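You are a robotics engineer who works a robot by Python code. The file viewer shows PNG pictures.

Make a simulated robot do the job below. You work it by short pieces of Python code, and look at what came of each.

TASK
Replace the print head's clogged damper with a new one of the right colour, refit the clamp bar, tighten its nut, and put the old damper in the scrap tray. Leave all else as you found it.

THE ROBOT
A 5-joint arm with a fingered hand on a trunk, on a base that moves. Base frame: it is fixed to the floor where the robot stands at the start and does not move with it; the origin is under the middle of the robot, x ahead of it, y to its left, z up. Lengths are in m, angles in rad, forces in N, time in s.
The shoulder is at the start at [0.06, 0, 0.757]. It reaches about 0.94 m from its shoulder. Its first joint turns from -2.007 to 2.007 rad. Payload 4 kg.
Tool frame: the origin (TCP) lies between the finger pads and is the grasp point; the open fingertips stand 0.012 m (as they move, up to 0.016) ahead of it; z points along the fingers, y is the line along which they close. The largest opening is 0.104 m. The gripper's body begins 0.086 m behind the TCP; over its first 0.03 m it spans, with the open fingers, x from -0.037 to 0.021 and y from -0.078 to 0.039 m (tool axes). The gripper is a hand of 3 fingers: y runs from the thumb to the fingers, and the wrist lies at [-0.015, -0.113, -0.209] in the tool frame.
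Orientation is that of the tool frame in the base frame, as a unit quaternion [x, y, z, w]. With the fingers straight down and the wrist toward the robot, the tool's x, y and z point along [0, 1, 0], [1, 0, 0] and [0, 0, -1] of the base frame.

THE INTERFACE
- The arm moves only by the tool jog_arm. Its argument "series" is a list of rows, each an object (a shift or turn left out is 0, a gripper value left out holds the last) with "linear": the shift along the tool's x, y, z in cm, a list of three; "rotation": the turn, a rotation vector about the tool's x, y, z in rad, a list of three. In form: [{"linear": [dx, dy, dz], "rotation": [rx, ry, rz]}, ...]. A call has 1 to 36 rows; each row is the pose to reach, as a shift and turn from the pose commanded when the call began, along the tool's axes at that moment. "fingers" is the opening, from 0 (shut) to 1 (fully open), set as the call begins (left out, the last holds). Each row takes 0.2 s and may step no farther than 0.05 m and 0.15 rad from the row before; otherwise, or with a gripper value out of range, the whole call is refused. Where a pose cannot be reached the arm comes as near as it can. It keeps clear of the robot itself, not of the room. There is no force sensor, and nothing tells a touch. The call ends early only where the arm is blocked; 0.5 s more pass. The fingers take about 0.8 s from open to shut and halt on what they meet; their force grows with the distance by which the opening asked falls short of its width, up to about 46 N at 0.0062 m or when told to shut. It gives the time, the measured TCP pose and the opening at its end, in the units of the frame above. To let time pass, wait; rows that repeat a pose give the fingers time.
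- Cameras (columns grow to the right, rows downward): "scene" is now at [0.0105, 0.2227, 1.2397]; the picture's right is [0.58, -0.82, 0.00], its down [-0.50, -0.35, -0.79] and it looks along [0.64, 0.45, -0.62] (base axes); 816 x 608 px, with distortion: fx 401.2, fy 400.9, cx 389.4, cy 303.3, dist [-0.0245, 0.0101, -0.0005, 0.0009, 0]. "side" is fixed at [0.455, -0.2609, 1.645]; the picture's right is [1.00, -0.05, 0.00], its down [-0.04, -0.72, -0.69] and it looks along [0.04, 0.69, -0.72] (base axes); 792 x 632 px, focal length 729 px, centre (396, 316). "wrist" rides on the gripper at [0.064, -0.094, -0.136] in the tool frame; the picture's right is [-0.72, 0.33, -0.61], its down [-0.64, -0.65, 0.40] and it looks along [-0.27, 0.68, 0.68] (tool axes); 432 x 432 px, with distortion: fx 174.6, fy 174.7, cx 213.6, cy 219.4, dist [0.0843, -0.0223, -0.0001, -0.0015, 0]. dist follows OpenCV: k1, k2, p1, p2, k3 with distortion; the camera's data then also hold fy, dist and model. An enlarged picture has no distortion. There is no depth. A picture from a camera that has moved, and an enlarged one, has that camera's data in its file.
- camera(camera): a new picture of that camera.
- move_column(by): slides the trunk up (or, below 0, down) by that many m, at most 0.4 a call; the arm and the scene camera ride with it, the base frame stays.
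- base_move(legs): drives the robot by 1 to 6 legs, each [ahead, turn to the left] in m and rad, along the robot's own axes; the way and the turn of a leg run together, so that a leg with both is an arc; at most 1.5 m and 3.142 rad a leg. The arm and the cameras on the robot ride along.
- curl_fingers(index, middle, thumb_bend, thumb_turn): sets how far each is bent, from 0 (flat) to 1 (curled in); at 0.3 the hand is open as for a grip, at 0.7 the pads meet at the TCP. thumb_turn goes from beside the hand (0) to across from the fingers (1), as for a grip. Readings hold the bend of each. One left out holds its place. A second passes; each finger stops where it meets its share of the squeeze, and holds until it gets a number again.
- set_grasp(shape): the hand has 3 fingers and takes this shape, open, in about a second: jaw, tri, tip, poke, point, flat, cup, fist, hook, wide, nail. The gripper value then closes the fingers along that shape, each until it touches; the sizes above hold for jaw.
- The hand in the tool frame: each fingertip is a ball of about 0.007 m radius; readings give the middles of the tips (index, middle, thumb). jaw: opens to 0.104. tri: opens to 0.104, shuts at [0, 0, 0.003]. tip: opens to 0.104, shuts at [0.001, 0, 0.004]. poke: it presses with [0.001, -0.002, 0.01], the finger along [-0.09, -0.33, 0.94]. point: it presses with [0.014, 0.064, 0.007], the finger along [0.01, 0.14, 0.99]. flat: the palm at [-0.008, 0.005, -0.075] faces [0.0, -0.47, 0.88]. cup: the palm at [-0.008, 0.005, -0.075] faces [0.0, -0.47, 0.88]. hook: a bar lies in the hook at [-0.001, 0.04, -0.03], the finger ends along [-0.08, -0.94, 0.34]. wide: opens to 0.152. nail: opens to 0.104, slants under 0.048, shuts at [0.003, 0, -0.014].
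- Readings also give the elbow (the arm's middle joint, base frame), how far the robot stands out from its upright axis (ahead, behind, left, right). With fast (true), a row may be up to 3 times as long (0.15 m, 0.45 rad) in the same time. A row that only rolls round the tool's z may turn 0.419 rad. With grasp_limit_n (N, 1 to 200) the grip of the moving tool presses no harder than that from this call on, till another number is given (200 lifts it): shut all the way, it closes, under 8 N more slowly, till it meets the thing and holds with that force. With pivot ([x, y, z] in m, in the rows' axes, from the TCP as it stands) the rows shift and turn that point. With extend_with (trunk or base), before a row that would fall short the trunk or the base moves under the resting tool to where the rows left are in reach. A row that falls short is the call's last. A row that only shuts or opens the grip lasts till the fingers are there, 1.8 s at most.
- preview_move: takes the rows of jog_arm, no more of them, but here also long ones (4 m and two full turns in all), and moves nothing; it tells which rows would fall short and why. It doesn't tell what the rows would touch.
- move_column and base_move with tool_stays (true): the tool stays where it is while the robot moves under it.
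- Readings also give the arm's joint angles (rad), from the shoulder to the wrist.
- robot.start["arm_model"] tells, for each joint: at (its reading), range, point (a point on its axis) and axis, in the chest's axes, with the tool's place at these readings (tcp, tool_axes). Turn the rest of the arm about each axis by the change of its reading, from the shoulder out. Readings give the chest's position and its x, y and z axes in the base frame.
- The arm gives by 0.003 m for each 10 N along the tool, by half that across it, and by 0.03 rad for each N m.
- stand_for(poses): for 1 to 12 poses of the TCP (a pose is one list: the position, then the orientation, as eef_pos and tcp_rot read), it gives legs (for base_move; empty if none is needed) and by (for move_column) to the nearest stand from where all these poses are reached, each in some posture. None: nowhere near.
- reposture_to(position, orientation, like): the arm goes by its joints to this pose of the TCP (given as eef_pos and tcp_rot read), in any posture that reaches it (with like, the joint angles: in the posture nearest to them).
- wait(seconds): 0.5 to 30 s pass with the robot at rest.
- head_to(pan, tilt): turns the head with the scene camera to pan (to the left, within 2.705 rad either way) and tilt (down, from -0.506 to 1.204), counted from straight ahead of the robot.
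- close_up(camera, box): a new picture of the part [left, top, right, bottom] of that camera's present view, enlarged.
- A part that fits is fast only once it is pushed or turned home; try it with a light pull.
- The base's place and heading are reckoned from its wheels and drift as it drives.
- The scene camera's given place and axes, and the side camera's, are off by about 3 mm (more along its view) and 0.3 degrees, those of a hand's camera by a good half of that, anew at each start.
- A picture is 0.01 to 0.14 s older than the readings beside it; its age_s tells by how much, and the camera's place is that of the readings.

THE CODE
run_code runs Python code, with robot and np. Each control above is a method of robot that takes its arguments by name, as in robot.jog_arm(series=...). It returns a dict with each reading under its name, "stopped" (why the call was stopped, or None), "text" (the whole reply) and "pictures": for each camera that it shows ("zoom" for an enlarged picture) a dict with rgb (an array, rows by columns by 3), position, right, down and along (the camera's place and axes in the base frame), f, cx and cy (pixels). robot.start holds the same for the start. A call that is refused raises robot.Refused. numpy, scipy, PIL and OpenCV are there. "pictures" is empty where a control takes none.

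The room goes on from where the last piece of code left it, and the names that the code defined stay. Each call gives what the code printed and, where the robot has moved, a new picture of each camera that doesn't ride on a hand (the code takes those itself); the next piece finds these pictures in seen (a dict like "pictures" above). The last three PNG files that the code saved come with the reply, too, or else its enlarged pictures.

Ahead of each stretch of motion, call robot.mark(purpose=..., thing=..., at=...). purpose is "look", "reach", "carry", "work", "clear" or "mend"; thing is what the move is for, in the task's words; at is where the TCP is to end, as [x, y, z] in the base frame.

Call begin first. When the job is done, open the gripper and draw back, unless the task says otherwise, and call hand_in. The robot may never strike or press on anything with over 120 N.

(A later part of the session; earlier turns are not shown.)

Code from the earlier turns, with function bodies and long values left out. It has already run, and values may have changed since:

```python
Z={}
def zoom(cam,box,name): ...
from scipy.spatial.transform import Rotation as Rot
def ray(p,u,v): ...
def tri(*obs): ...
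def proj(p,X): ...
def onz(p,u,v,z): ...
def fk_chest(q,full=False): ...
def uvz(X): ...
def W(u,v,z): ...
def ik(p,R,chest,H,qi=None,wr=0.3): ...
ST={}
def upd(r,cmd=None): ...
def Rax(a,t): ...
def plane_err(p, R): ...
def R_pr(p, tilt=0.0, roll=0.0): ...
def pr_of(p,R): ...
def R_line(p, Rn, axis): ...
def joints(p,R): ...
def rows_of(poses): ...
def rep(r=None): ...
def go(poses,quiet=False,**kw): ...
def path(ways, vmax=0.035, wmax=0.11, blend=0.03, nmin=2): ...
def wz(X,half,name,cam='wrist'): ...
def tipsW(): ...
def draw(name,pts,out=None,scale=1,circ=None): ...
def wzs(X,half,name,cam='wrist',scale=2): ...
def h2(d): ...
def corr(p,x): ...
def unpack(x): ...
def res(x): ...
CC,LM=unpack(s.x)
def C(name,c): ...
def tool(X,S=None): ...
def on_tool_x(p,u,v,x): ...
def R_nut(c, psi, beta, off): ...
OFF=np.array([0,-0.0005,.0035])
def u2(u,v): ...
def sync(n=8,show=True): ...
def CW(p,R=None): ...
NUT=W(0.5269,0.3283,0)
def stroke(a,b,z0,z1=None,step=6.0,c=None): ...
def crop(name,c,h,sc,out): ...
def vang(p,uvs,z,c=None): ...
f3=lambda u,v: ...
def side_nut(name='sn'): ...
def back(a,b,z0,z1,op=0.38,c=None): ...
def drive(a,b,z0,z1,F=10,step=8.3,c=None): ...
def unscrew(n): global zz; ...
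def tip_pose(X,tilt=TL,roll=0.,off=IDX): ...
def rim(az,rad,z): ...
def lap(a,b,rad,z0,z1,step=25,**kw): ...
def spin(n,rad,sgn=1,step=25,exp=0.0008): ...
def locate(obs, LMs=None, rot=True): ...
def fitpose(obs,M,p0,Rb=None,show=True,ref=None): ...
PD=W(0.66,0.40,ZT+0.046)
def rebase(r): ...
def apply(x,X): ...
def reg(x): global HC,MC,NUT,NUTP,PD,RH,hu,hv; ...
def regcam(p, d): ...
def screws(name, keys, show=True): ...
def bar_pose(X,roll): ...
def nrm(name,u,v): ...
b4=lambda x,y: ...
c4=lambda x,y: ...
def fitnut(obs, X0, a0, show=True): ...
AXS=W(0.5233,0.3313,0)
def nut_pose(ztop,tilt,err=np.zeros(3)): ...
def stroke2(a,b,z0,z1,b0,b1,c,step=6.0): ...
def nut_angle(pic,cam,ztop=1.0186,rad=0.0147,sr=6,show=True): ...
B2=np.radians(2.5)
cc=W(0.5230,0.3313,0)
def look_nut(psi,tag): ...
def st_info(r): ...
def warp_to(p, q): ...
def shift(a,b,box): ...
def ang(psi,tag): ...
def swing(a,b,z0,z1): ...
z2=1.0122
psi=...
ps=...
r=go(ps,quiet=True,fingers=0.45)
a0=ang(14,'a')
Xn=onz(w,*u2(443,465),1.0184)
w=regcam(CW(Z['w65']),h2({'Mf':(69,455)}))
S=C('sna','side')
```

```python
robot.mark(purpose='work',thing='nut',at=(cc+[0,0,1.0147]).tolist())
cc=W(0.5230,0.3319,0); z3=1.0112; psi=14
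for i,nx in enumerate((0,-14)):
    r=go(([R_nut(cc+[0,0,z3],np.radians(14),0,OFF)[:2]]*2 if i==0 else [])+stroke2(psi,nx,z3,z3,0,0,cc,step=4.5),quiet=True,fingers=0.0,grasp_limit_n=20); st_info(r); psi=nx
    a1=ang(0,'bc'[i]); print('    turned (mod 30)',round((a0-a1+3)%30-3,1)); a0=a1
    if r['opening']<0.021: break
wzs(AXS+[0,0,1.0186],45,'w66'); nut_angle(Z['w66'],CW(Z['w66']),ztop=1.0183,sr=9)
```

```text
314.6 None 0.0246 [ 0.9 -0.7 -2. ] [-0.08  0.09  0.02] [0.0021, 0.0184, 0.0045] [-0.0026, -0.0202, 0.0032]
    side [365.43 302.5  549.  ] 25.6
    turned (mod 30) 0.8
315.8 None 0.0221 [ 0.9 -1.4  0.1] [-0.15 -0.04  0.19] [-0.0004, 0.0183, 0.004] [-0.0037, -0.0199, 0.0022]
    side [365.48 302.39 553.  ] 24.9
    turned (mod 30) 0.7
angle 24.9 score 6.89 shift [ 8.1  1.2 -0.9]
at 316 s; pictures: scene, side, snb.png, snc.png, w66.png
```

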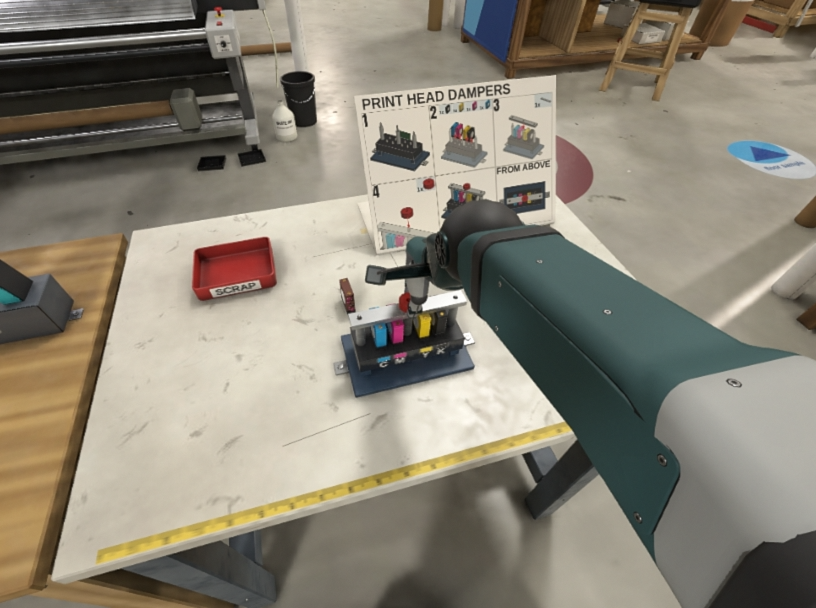

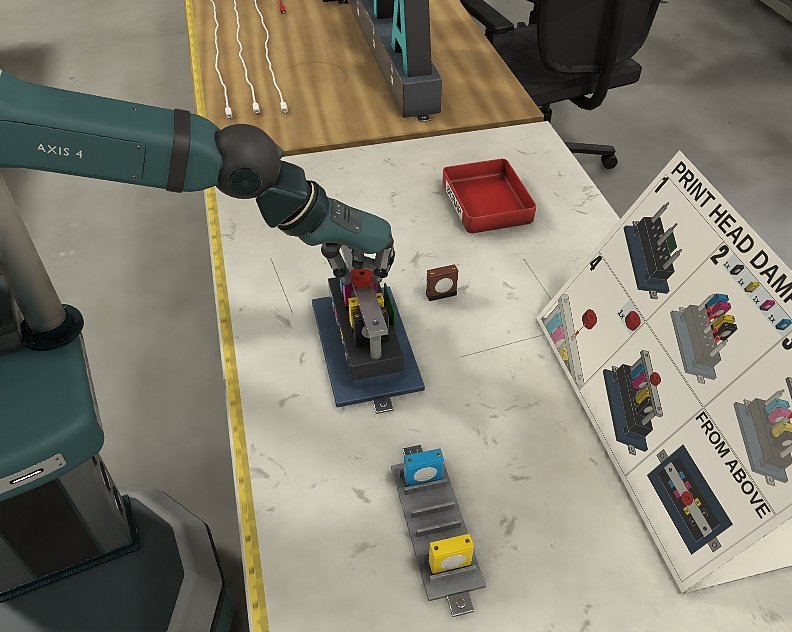

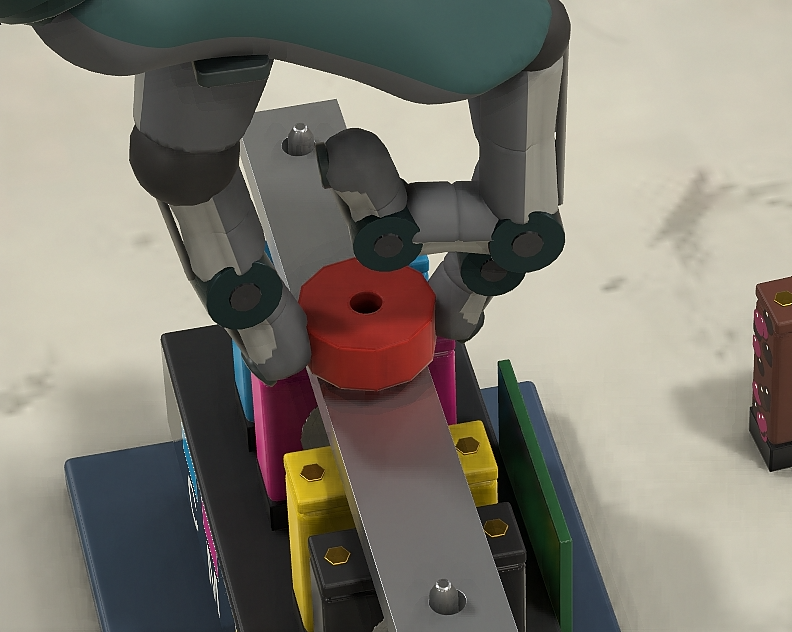

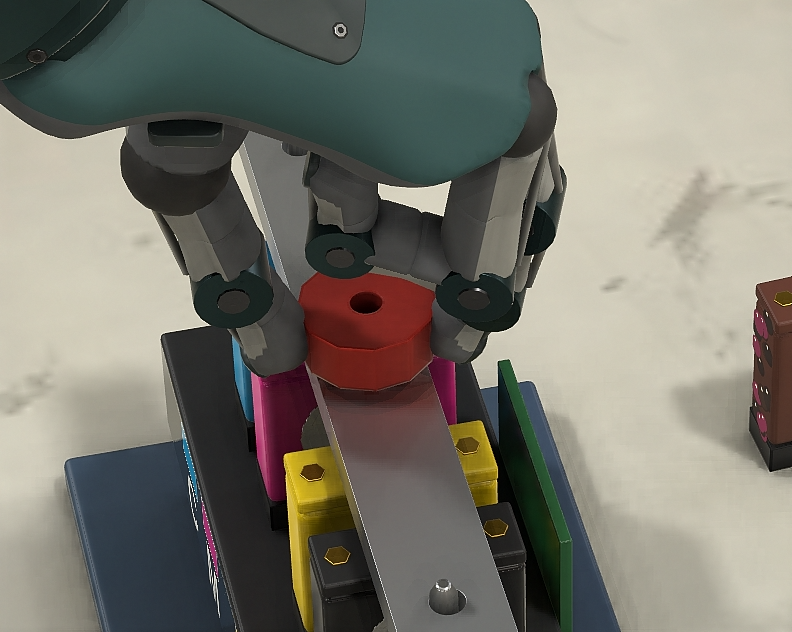

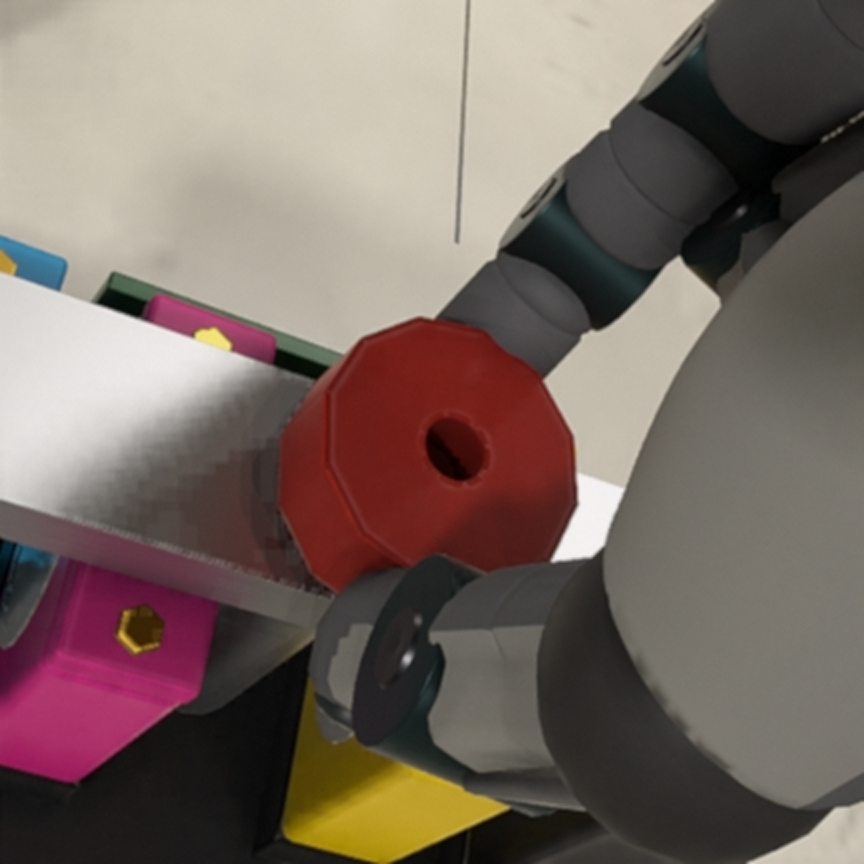

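```python
w=CW(Z['w66']); Xn=onz(w,*u2(457,448),1.0184); print((1000*tool(Xn-[0,0,0.006])).round(1))
cc=W(0.5230,0.3313,0)
r=go(stroke2(-14,-30,z3,z3-0.0003,0,0,cc,step=4.5),quiet=True,fingers=0.0,grasp_limit_n=30); st_info(r)
a1=ang(-30,'d'); print('    turned (mod 30)',round((a0-a1+3)%30-3,1)); a0=a1
wz(NUT+[0,0,1.015],68,'c67','scene'); nut_angle(Z['c67'],C('c67','scB'),ztop=1.0183)
```

```text
[-1.1 -0.3  2.1]
317.2 None 0.0201 [0.3 2.8 1. ] [-0.11 -0.03  0.28] [-0.0004, 0.0183, 0.004] [-0.003, -0.0186, 0.0021]
    wrist 21.4
    turned (mod 30) 3.5
angle 22.7 score 4.66 shift [-0.2 -0.2  2.4]
at 317 s; pictures: scene, side, wnd.png, c67.png
```

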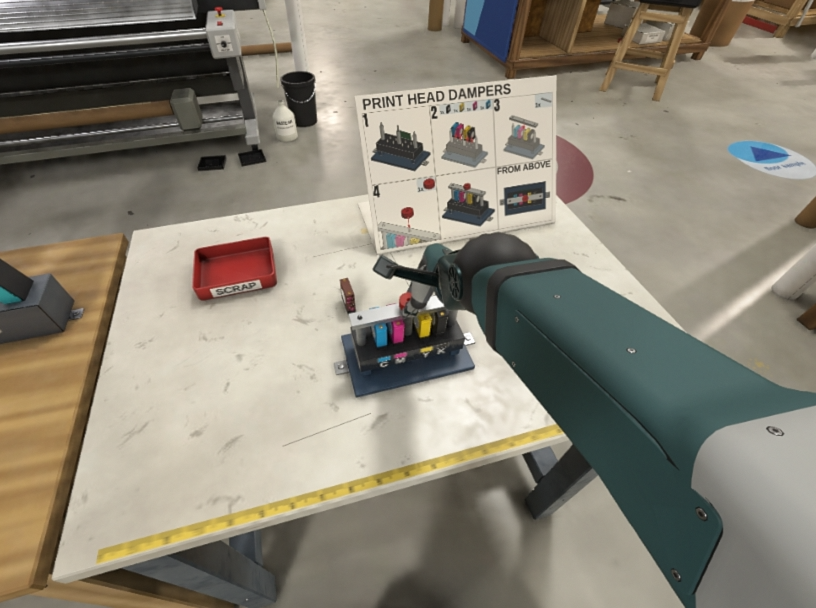

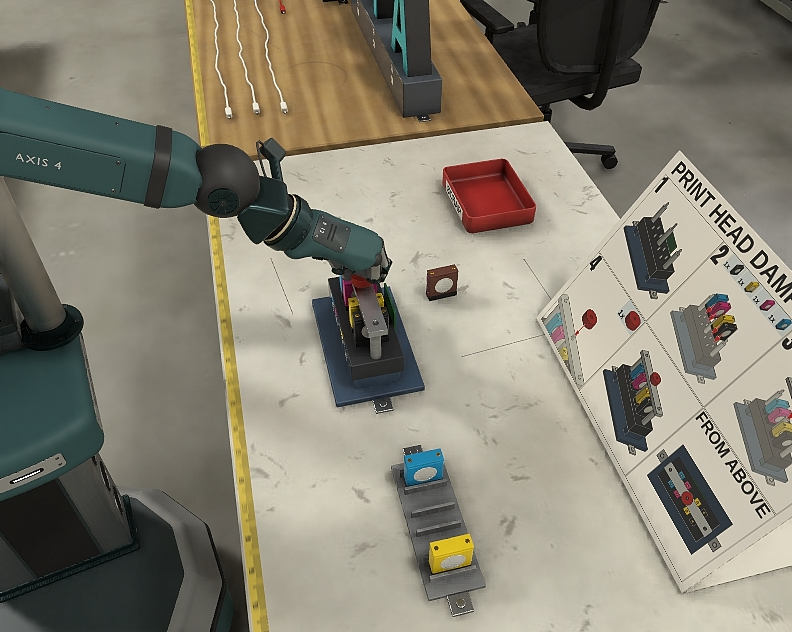

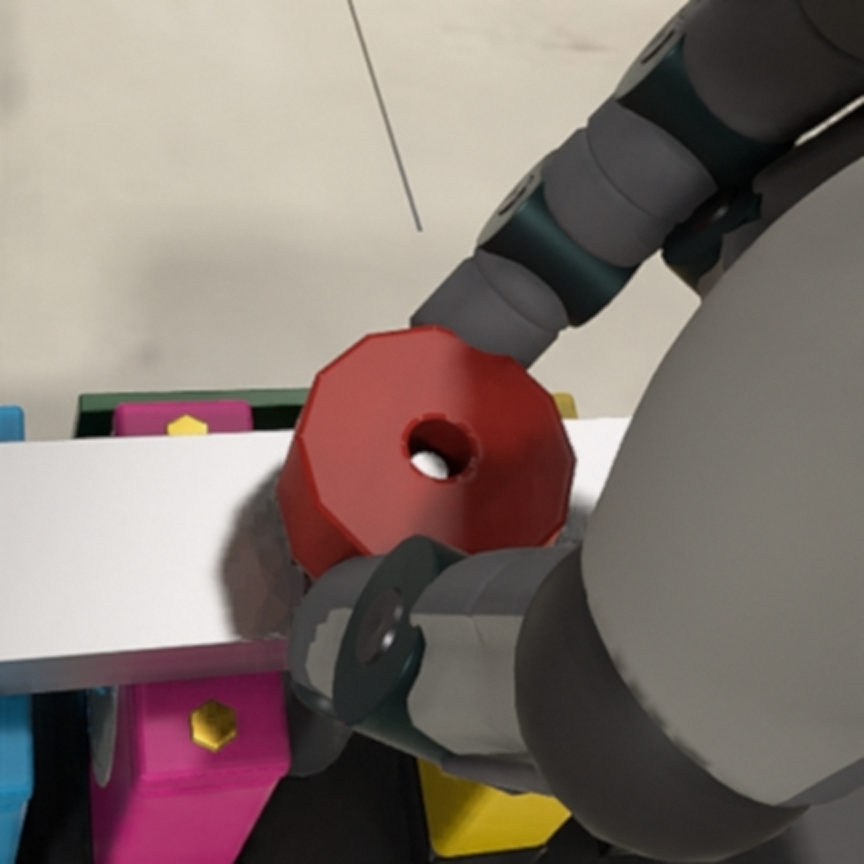

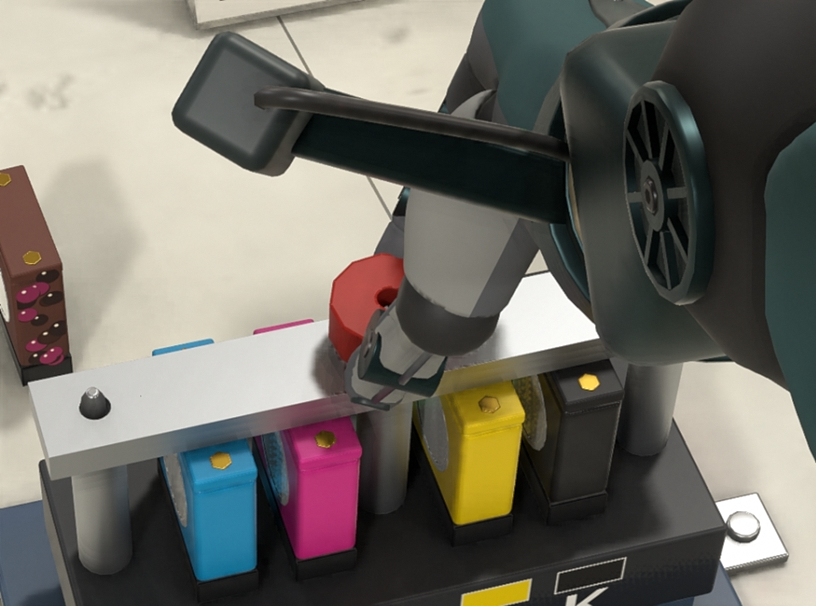

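```python
T0=W(0.80,0.60,0.90)
wz(T0,66,'t_side','side'); wz(T0,68,'t_scene','scene'); wz((LM['Of']+LM['Ob'])/2-[0,0,0.02],66,'o_side','side')
print(uvz(PD)); S=C('o_side','side'); print(proj(S,LM['Of']),proj(S,LM['Ob']))
```

```text
[0.6554 0.4037 0.928 ]
[322.168  286.7492] [453.6622 257.5786]
at 317 s; pictures: t_side.png, t_scene.png, o_side.png
```

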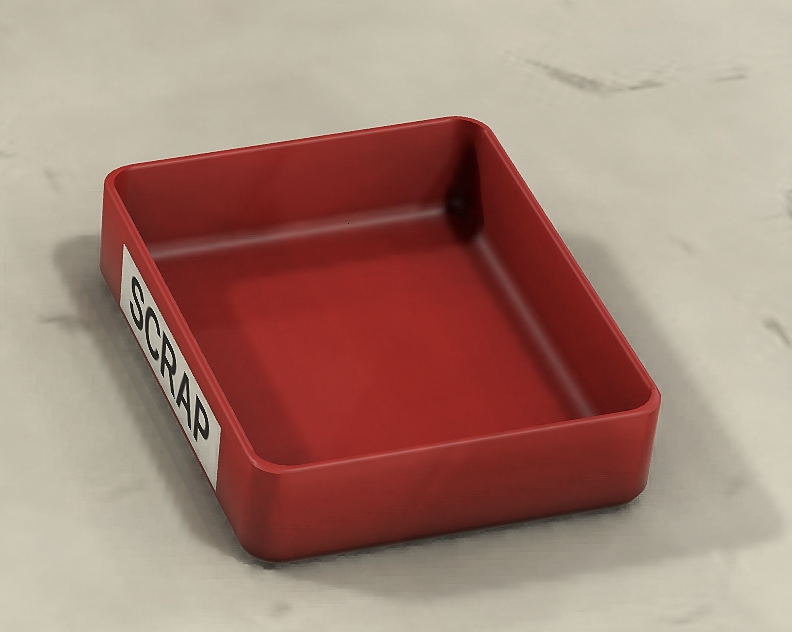

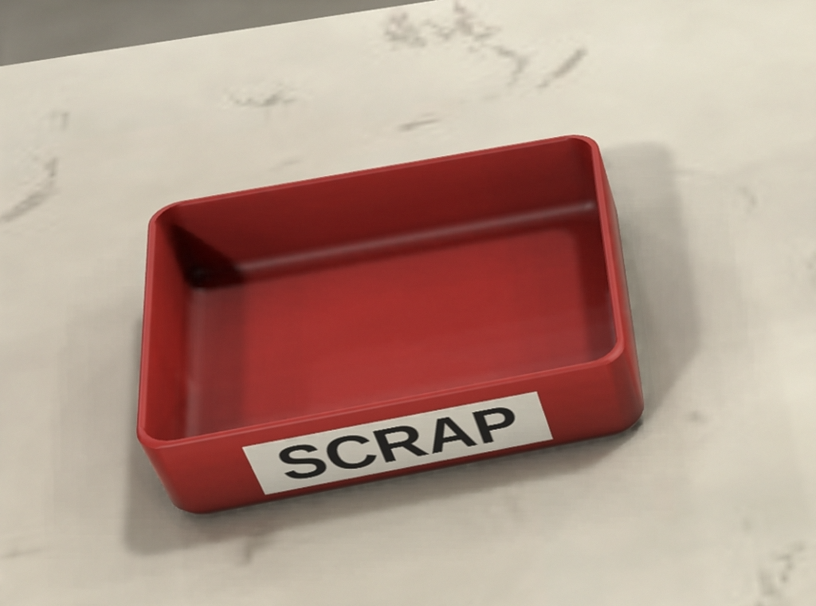

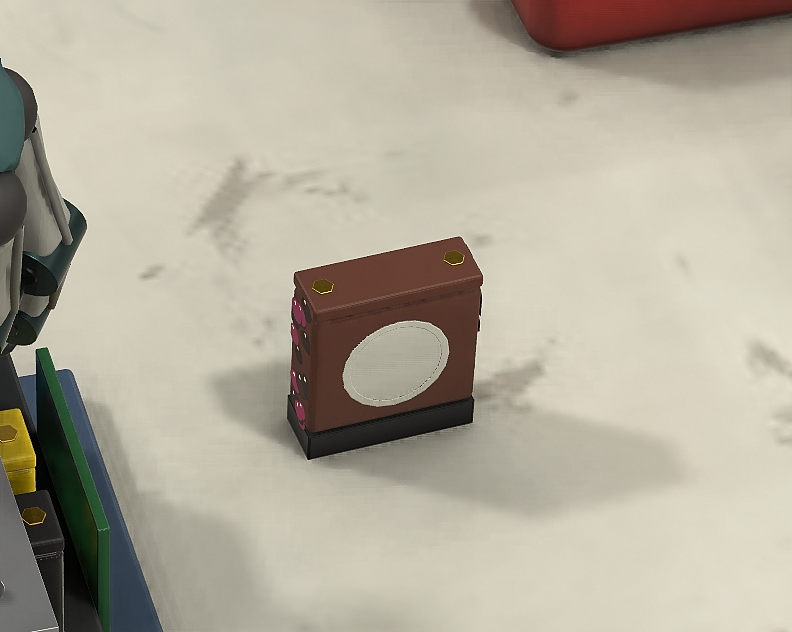

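```python
S=C('t_side','side'); B=C('t_scene','scB')
TR=[]
for a,b in [((252,476),(627,360)),((667,408),(596,132)),((477,114),(151,207)),((100,171),(135,449))]:
    X,e=tri((S,*a),(B,*b)); TR.append(X); print(uvz(X),e)
print(uvz(ST['sh']), robot.start['arm_model'])
def reach(p,tilt):
    t=robot.preview_move(series=rows_of([(p,R_pr(p,np.radians(tilt),0))]))['text']; return t.split('\nfingertips')[0]
for tilt in (-15,-20,-25,-30,-35):
    print(tilt,reach(W(0.785,0.565,0.935),tilt)[:400])
```

```text
[0.7345 0.5247 0.9181] [0.0002, 0.0002]
[0.8534 0.526  0.9175] [0.0004, 0.0004]
[0.8524 0.6735 0.9171] [0.0001, 0.0001]
[0.7364 0.6732 0.9165] [0.0004, 0.0004]
[-0.0604  0.3352  0.9752] {'at': [-1.23325, -0.31137, 0.0, 1.23779, 0.0, 1.06762, 0.04346], 'range': [[-1.95477, 1.95477], [-0.31416, 2.70526], [0.0, 0.0], [0.03491, 2.56563], [0.0, 0.0], [-2.00713, 2.00713], [-3.00197, 3.00197]], 'point': [[0.06, -0.0001, -0.0999], [0.06, -0.0001, 0.0001], [0.0497, -0.0295, 0.097], [0.0374, -0.0647, 0.3346], [0.06, -0.0003, 0.4326], [0.1238, 0.1816, 0.5775], [0.1449, 0.2419, 0.5488]], 'axis': [[0.0, 0.0001, -1.0], [-0.9436, 0.3311, 0.0001], [0.0, 0.0, 0.0], [-0.9436, 0.3311, 0.0001], [0.0, 0.0, 0.0], [-0.9436, 0.3311, 0.0001], [0.3019, 0.8604, -0.4105]], 'slides': [False, False, False, False, False, False, False], 'tcp': [0.1745, 0.3763, 0.4493], 'tool_axes': [[-0.9368, 0.3476, 0.0396], [0.3229, 0.8154, 0.4805], [0.1347, 0.4629, -0.8761]]}
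-15 would fall short: row 1 (row 1: the arm is stretched; short by 0.034 m and 0.087 rad; no clear posture reaches the last pose from here; it does with the tool turned by [0.227, -0.471, 0.0] rad about the base axes; with extend_with the robot looks for a place from which the rows are in reach)
-20 would fall short: row 1 (row 1: the arm can't take that pose from this posture; short by 0.227 m and 0.559 rad; the last pose is in reach with the trunk moved by 0.1 m; with extend_with the robot looks for a place from which the rows are in reach)
-25 would fall short: row 1 (row 1: the arm can't take that pose from this posture; short by 0.273 m and 0.681 rad; another posture of the arm reaches the last pose; with extend_with the robot looks for a place from which the rows are in reach)
-30 would fall short: row 1 (row 1: the arm can't take that pose from this posture; short by 0.295 m and 0.768 rad; another posture of the arm reaches the last pose; with extend_with the robot looks for a place from which the rows are in reach)
-35 would fall short: row 1 (row 1: the arm can't take that pose from this posture; short by 0.306 m and 0.82 rad; another posture of the arm reaches the last pose; with extend_with the robot looks for a place from which the rows are in reach)
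at 317 s; pictures: scene, side
```

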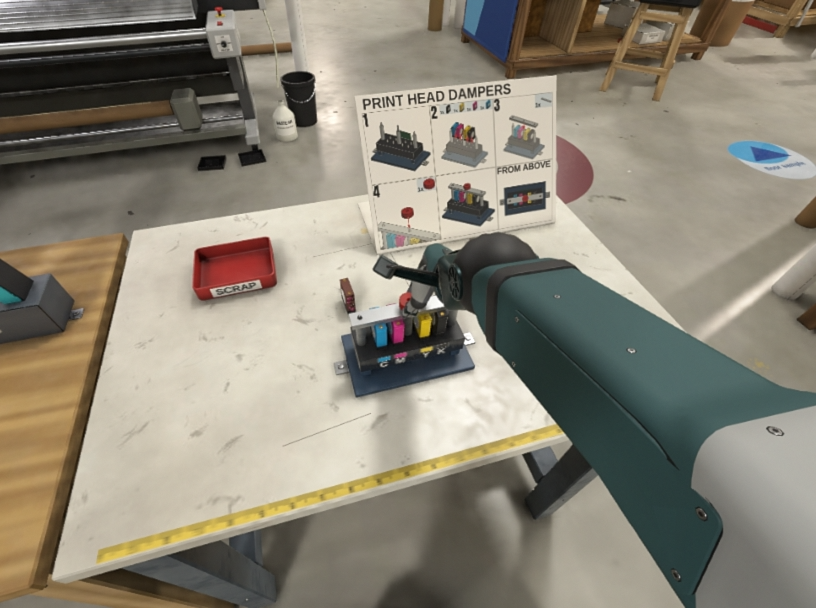

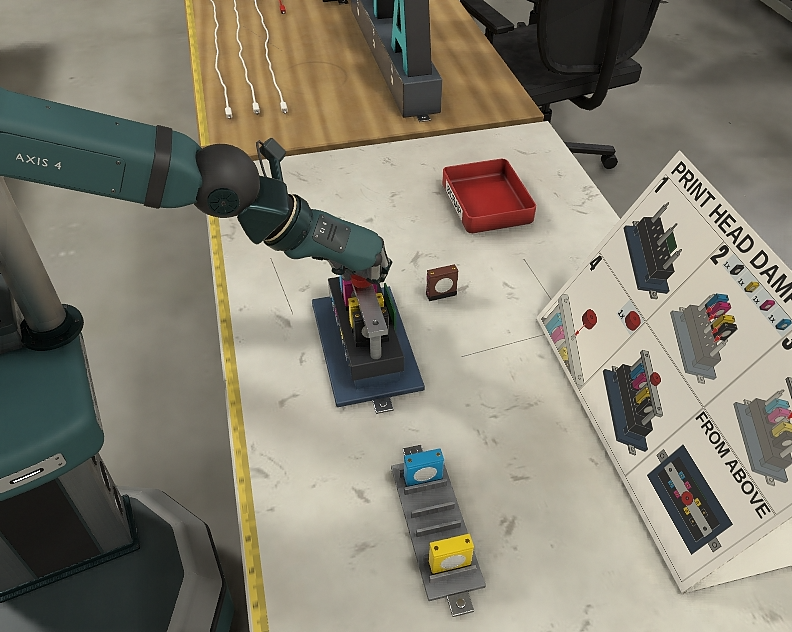

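```python
for (u,v) in ((0.775,0.56),(0.785,0.565),(0.79,0.58)):
    for tilt in (-10,-15,-20,-25,-30):
        p=W(u,v,0.935); print(u,v,tilt,joints(p,R_pr(p,np.radians(tilt),0)))
p=W(0.785,0.565,0.935)
for tilt in (-22,-25,-30):
    ps=path([(W(0.53,0.335,1.06),0,0),(W(0.655,0.403,1.0),0,0),(W(0.72,0.50,1.0),np.radians(-10),0),(p+[0,0,0.05],np.radians(tilt-4),0),(p,np.radians(tilt),0)],vmax=0.04)
    print(tilt,len(ps),robot.preview_move(series=rows_of(ps))['text'][:400])
for tilt in (0,):
    p=W(0.79,0.575,0.935); print(robot.stand_for(poses=[p.tolist()+Rot.from_matrix(R_pr(p,0,0)).as_quat().tolist()])['text'])
```

```text
0.775 0.56 -10 (array([-111.3, -117.3,  215.9,   34.2,   -2. ]), np.float64(0.1067))
0.775 0.56 -15 (array([-110. , -124.1,  229.5,   22.2,   -3.9]), np.float64(0.1058))
0.775 0.56 -20 (array([-109. , -132.5,  243.3,   11.6,   -5.3]), np.float64(0.1044))
0.775 0.56 -25 (array([-108.2, -141.7,  257.6,    1.3,   -6.4]), np.float64(0.1026))
0.775 0.56 -30 (array([-107.7, -151.5,  272.8,   -9.1,   -7.3]), np.float64(0.1005))
0.785 0.565 -10 (array([-111.6, -122. ,  216.1,   38.7,   -1.5]), np.float64(0.1055))
0.785 0.565 -15 (array([-110.2, -127. ,  229.6,   25. ,   -3.5]), np.float64(0.1047))
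0.785 0.565 -20 (array([-109.2, -134.7,  243.5,   13.6,   -5. ]), np.float64(0.1035))
0.785 0.565 -25 (array([-108.4, -143.5,  257.9,    2.9,   -6.2]), np.float64(0.1017))
0.785 0.565 -30 (array([-107.9, -153.1,  273.3,   -8. ,   -7.1]), np.float64(0.0997))
0.79 0.58 -10 (array([-112.6, -125.8,  216.4,   42.3,   -1.2]), np.float64(0.1046))
0.79 0.58 -15 (array([-111.1, -129.4,  229.8,   27.2,   -3.3]), np.float64(0.1039))
0.79 0.58 -20 (array([-110.1, -136.5,  243.7,   15.2,   -4.8]), np.float64(0.1027))
0.79 0.58 -25 (array([-109.3, -144.9,  258.2,    4.1,   -6. ]), np.float64(0.101))
0.79 0.58 -30 (array([-108.7, -154.4,  273.7,   -7.1,   -6.9]), np.float64(0.099))
-22 20 would fall short: row 18, 19, 20 (row 18: the arm is stretched; short by 0.011 m and 0.017 rad; the last pose is in reach with the trunk moved by 0.05 m; with extend_with the robot looks for a place from which the rows are in reach)
fingertips at the last pose, as now bent (base frame): [[0.681, 0.71, 0.938], [0.647, 0.684, 0.988], [0.651, 0.693, 0.926]]
-25 20 every row is in reach
fingertips at the last pose, as now bent (base frame): [[0.681, 0.71, 0.939], [0.645, 0.683, 0.987], [0.651, 0.693, 0.925]]
-30 21 every row is in reach
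fingertips at the last pose, as now bent (base frame): [[0.681, 0.71, 0.94], [0.641, 0.681, 0.984], [0.652, 0.693, 0.924]]
legs: [[0.0, -1.571], [-0.225, 0.0], [0.0, 2.094]]
by: 0.2
at 317 s; pictures: scene, side
```

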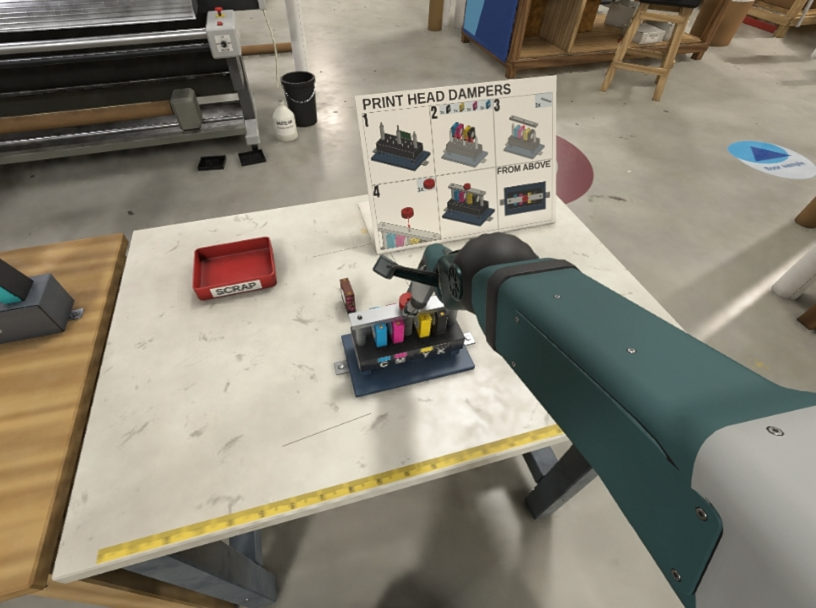

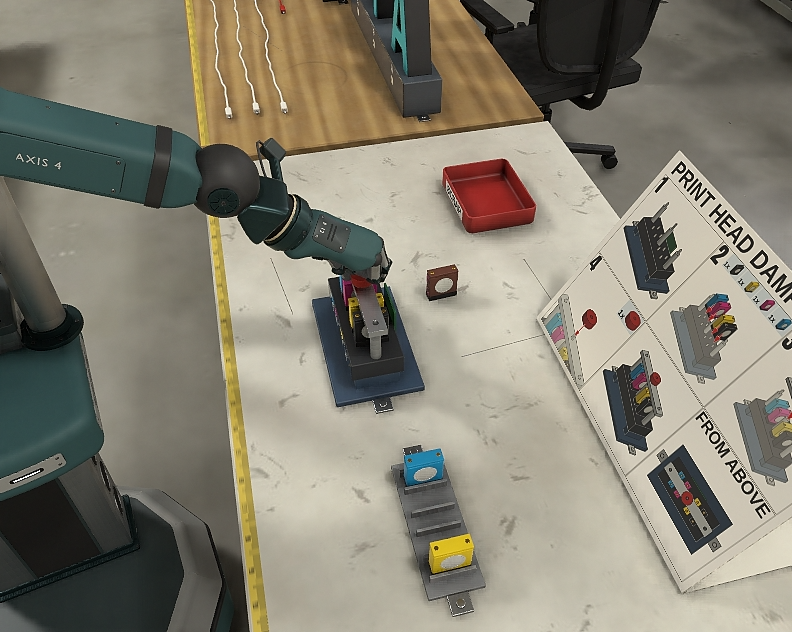

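```python
OC=(LM['Of']+LM['Ob'])/2; print(uvz(OC))
t0,r0=pr_of(ST['cp'],ST['cR'])
gO=np.r_[OC[:2],0.928]
robot.mark(purpose='clear',thing='nut',at=(ST['cp']+[0,0,0.03]).tolist())
ps=[(ST['cp'],ST['cR'])]+path([(ST['cp']+[0,0,0.045],t0,r0*0.9),(W(0.60,0.372,1.062),t0*0.4,r0*0.35),(gO+[0,0,0.095],0,0),(gO+[0,0,0.024],0,0)],vmax=0.028,wmax=0.10,blend=0.03)
for p,R in ps: print(uvz(p),uvz(p+R@np.array([0,-0.037,0.003])),np.degrees(pr_of(p,R)).round(0))
print(robot.preview_move(series=rows_of(ps))['text'][:100])
```

```text
[0.6555 0.4024 0.9322]
[0.5227 0.3298 1.0141] [0.4919 0.3504 1.0114] [-6. 36.]
[0.5227 0.3298 1.021 ] [0.4917 0.3501 1.0181] [-6. 36.]
[0.5229 0.3299 1.0389] [0.4915 0.3496 1.0357] [-6. 34.]
[0.5348 0.3365 1.0571] [0.5021 0.3536 1.0534] [-5. 30.]
[0.5544 0.3472 1.0603] [0.5202 0.361  1.0562] [-5. 24.]
[0.5748 0.3583 1.061 ] [0.5394 0.3687 1.0568] [-4. 19.]
[0.5956 0.3696 1.0587] [0.5594 0.3765 1.0546] [-3. 14.]
[0.6168 0.3812 1.0499] [0.58   0.3846 1.0461] [-2.  9.]
[0.6361 0.3918 1.0363] [0.5992 0.3922 1.0328] [-1.  4.]
[0.6509 0.3999 1.017 ] [0.614  0.3979 1.0139] [-0.  1.]
[0.6555 0.4024 0.9918] [0.6186 0.3997 0.9888] [0. 0.]
[0.6555 0.4024 0.9706] [0.6186 0.3997 0.9676] [0. 0.]
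[0.6555 0.4024 0.9573] [0.6186 0.3997 0.9543] [0. 0.]
[0.6555 0.4024 0.952 ] [0.6186 0.3997 0.949 ] [0. 0.]
every row is in reach
fingertips at the last pose, as now bent (base frame): [[0.586, 0.523, 0.948],
at 317 s; pictures: scene, side
```

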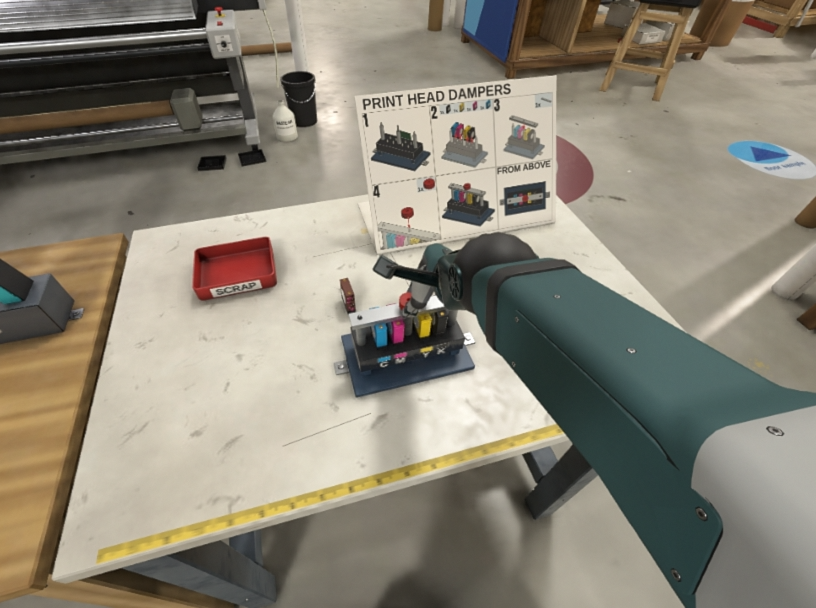

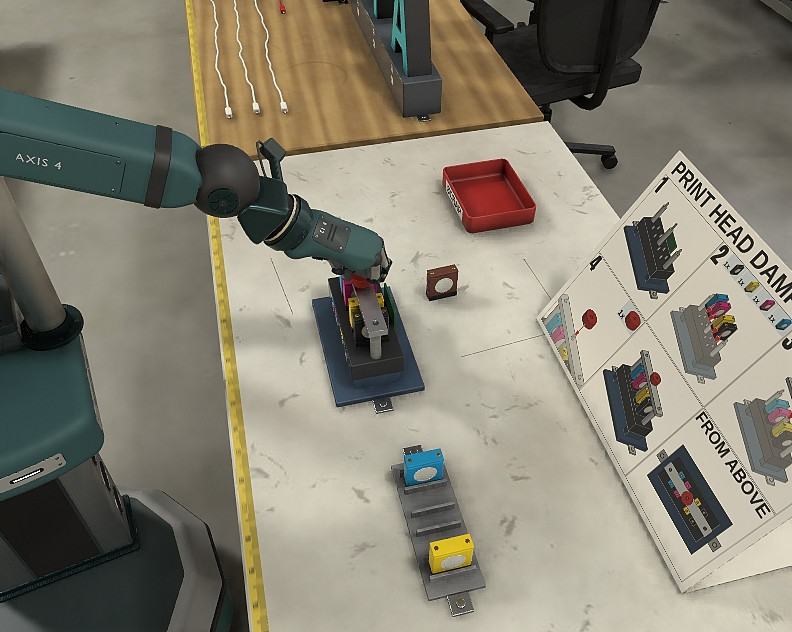

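```python
up=ST['cp']+[0,0,0.028]
robot.mark(purpose='clear',thing='nut',at=up.tolist())
r=go([(ST['cp'],ST['cR'])]+path([(up,t0,r0*0.95)],vmax=0.016),fingers=0.58,quiet=True)
robot.mark(purpose='reach',thing='old damper',at=gO.tolist())
ps=path([(W(0.545,0.342,1.062),t0*0.8,r0*0.75),(W(0.60,0.372,1.062),t0*0.4,r0*0.35),(gO+[0,0,0.095],0,0),(gO+[0,0,0.024],0,0)],vmax=0.028,wmax=0.10,blend=0.03)
r=go(ps)
s=side_nut('sna'); print(s); nut_angle(Z['sna'],C('sna','side'),ztop=1.0185)
wzs(OC,45,'w68'); wz(OC,66,'s68','side'); print(2*proj(CW(Z['w68']),LM['Of']),2*proj(CW(Z['w68']),LM['Ob']))
```

```text
t 321.9 stop None uvz [0.6564 0.4014 0.9523] err mm [ 1.  -1.   0.3] rot err [ 0.    0.   -0.02] open 0.0614 bend [0.46, 0.93, 0.46, 1.0] 
   tips [[-0.0001, 0.0364, 0.0041], [-0.009, -0.0035, -0.0469], [0.0002, -0.0383, 0.0031]] q [-1.459, 0.728, 0.0, 1.068, 0.0, 0.7, 0.0] chz 0.9752
(np.float64(365.6115107913669), np.float64(301.8992805755396), np.int32(556))
angle 23.0 score 9.84 shift [-0.5  0.4  1.3]
[370.3854 570.9782] [497.6352 320.0952]
at 322 s; pictures: scene, side, sna.png, w68.png, s68.png
```

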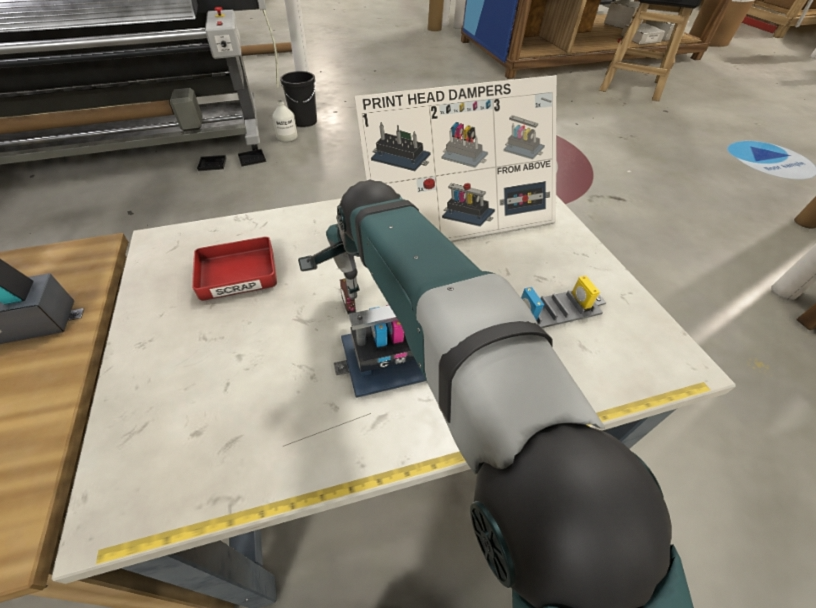

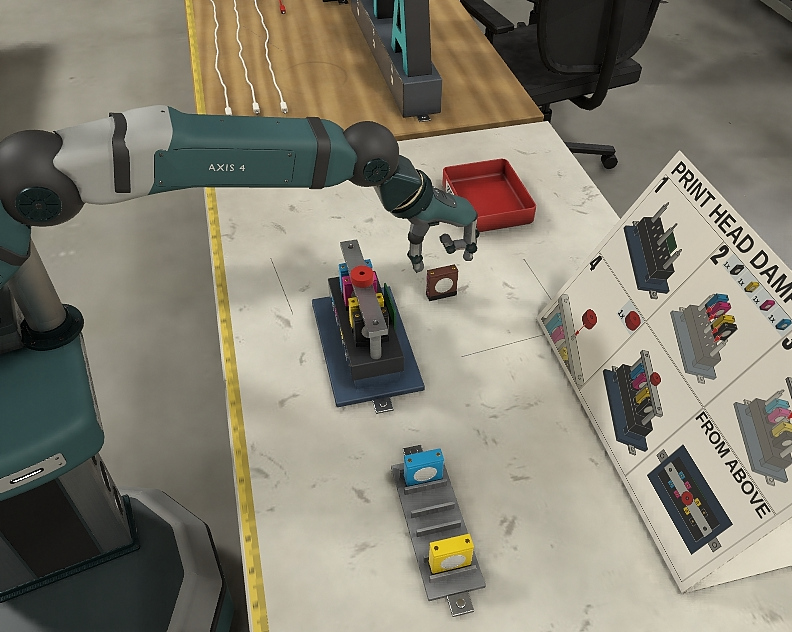

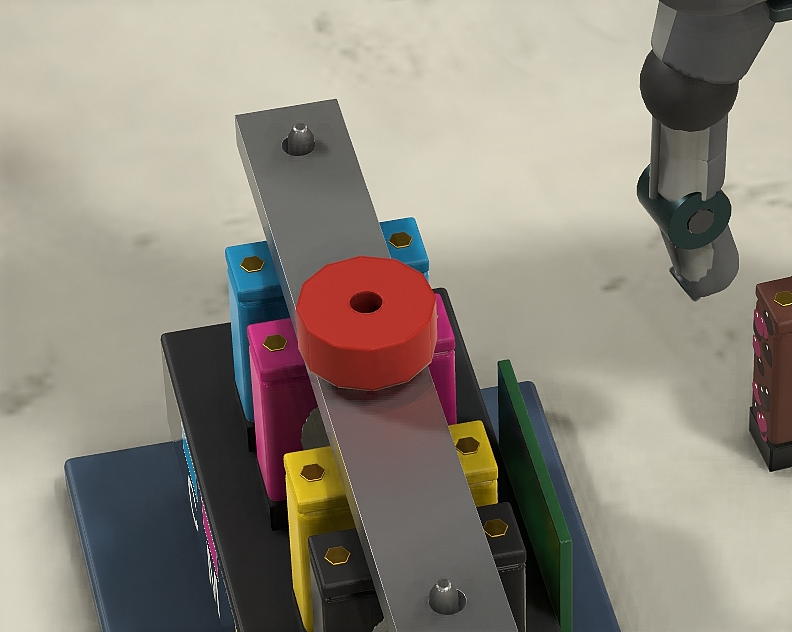

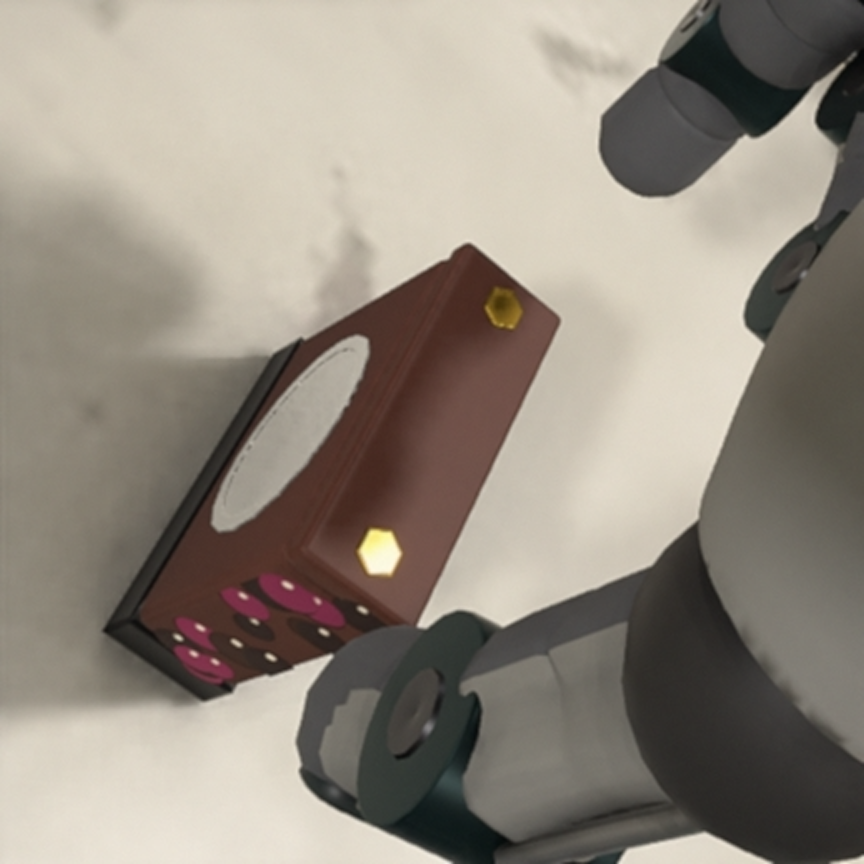

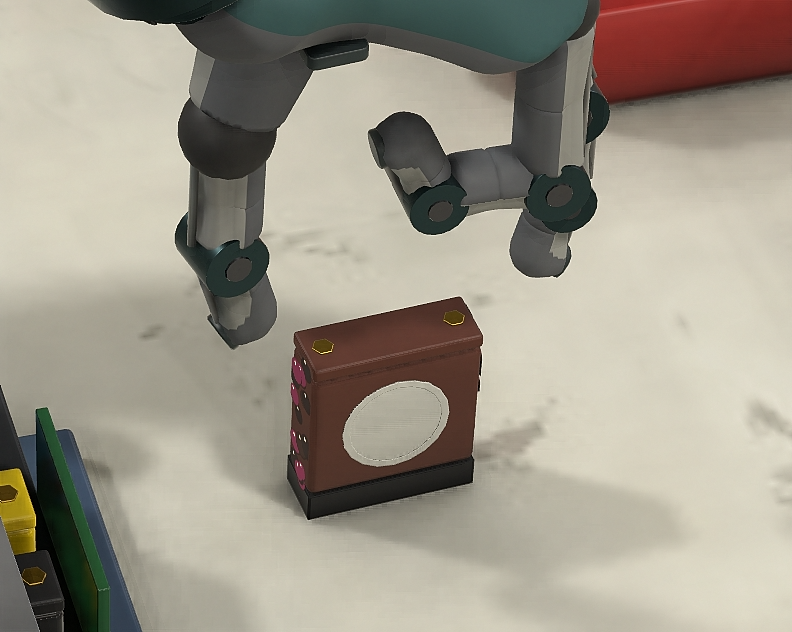

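```python
w=CW(Z['w68']); a=onz(w,*u2(380,552),0.932); b=onz(w,*u2(503,307),0.932); print(uvz(a),uvz(b),(1000*tool(a)).round(1),(1000*tool(b)).round(1))
g=gO+W(0.0008,0.0004,-0.0005)
r=go(path([(g,0,0)],vmax=0.01))
r=go([(ST['cp'],ST['cR'])],fingers=0.0,grasp_limit_n=10)
wzs(OC-[0,0,0.01],45,'w69'); wz(OC,66,'s69','side')
```

```text
[0.6409 0.4014 0.932 ] [0.6745 0.4037 0.932 ] [  1.1 -15.5  20.3] [ 1.  18.2 20.3]
t 323.1 stop None uvz [0.657  0.403  0.9265] err mm [ 0.7  0.2 -1. ] rot err [ 0.01  0.16 -0.05] open 0.0614 bend [0.46, 0.93, 0.46, 1.0] 
   tips [[-0.0001, 0.0364, 0.0041], [-0.009, -0.0035, -0.0469], [0.0002, -0.0383, 0.0031]] q [-1.459, 0.742, 0.0, 1.114, 0.0, 0.641, 0.002] chz 0.9752
t 324.8 stop None uvz [0.6571 0.403  0.9267] err mm [ 0.8  0.2 -0.8] rot err [ 0.    0.   -0.05] open 0.0388 bend [0.56, 0.96, 0.54, 1.0] 
   tips [[0.0004, 0.0244, 0.0043], [-0.0086, -0.0045, -0.0517], [-0.0002, -0.0296, 0.0031]] q [-1.459, 0.742, 0.0, 1.114, 0.0, 0.641, 0.002] chz 0.9752
at 325 s; pictures: scene, side, w69.png, s69.png
```

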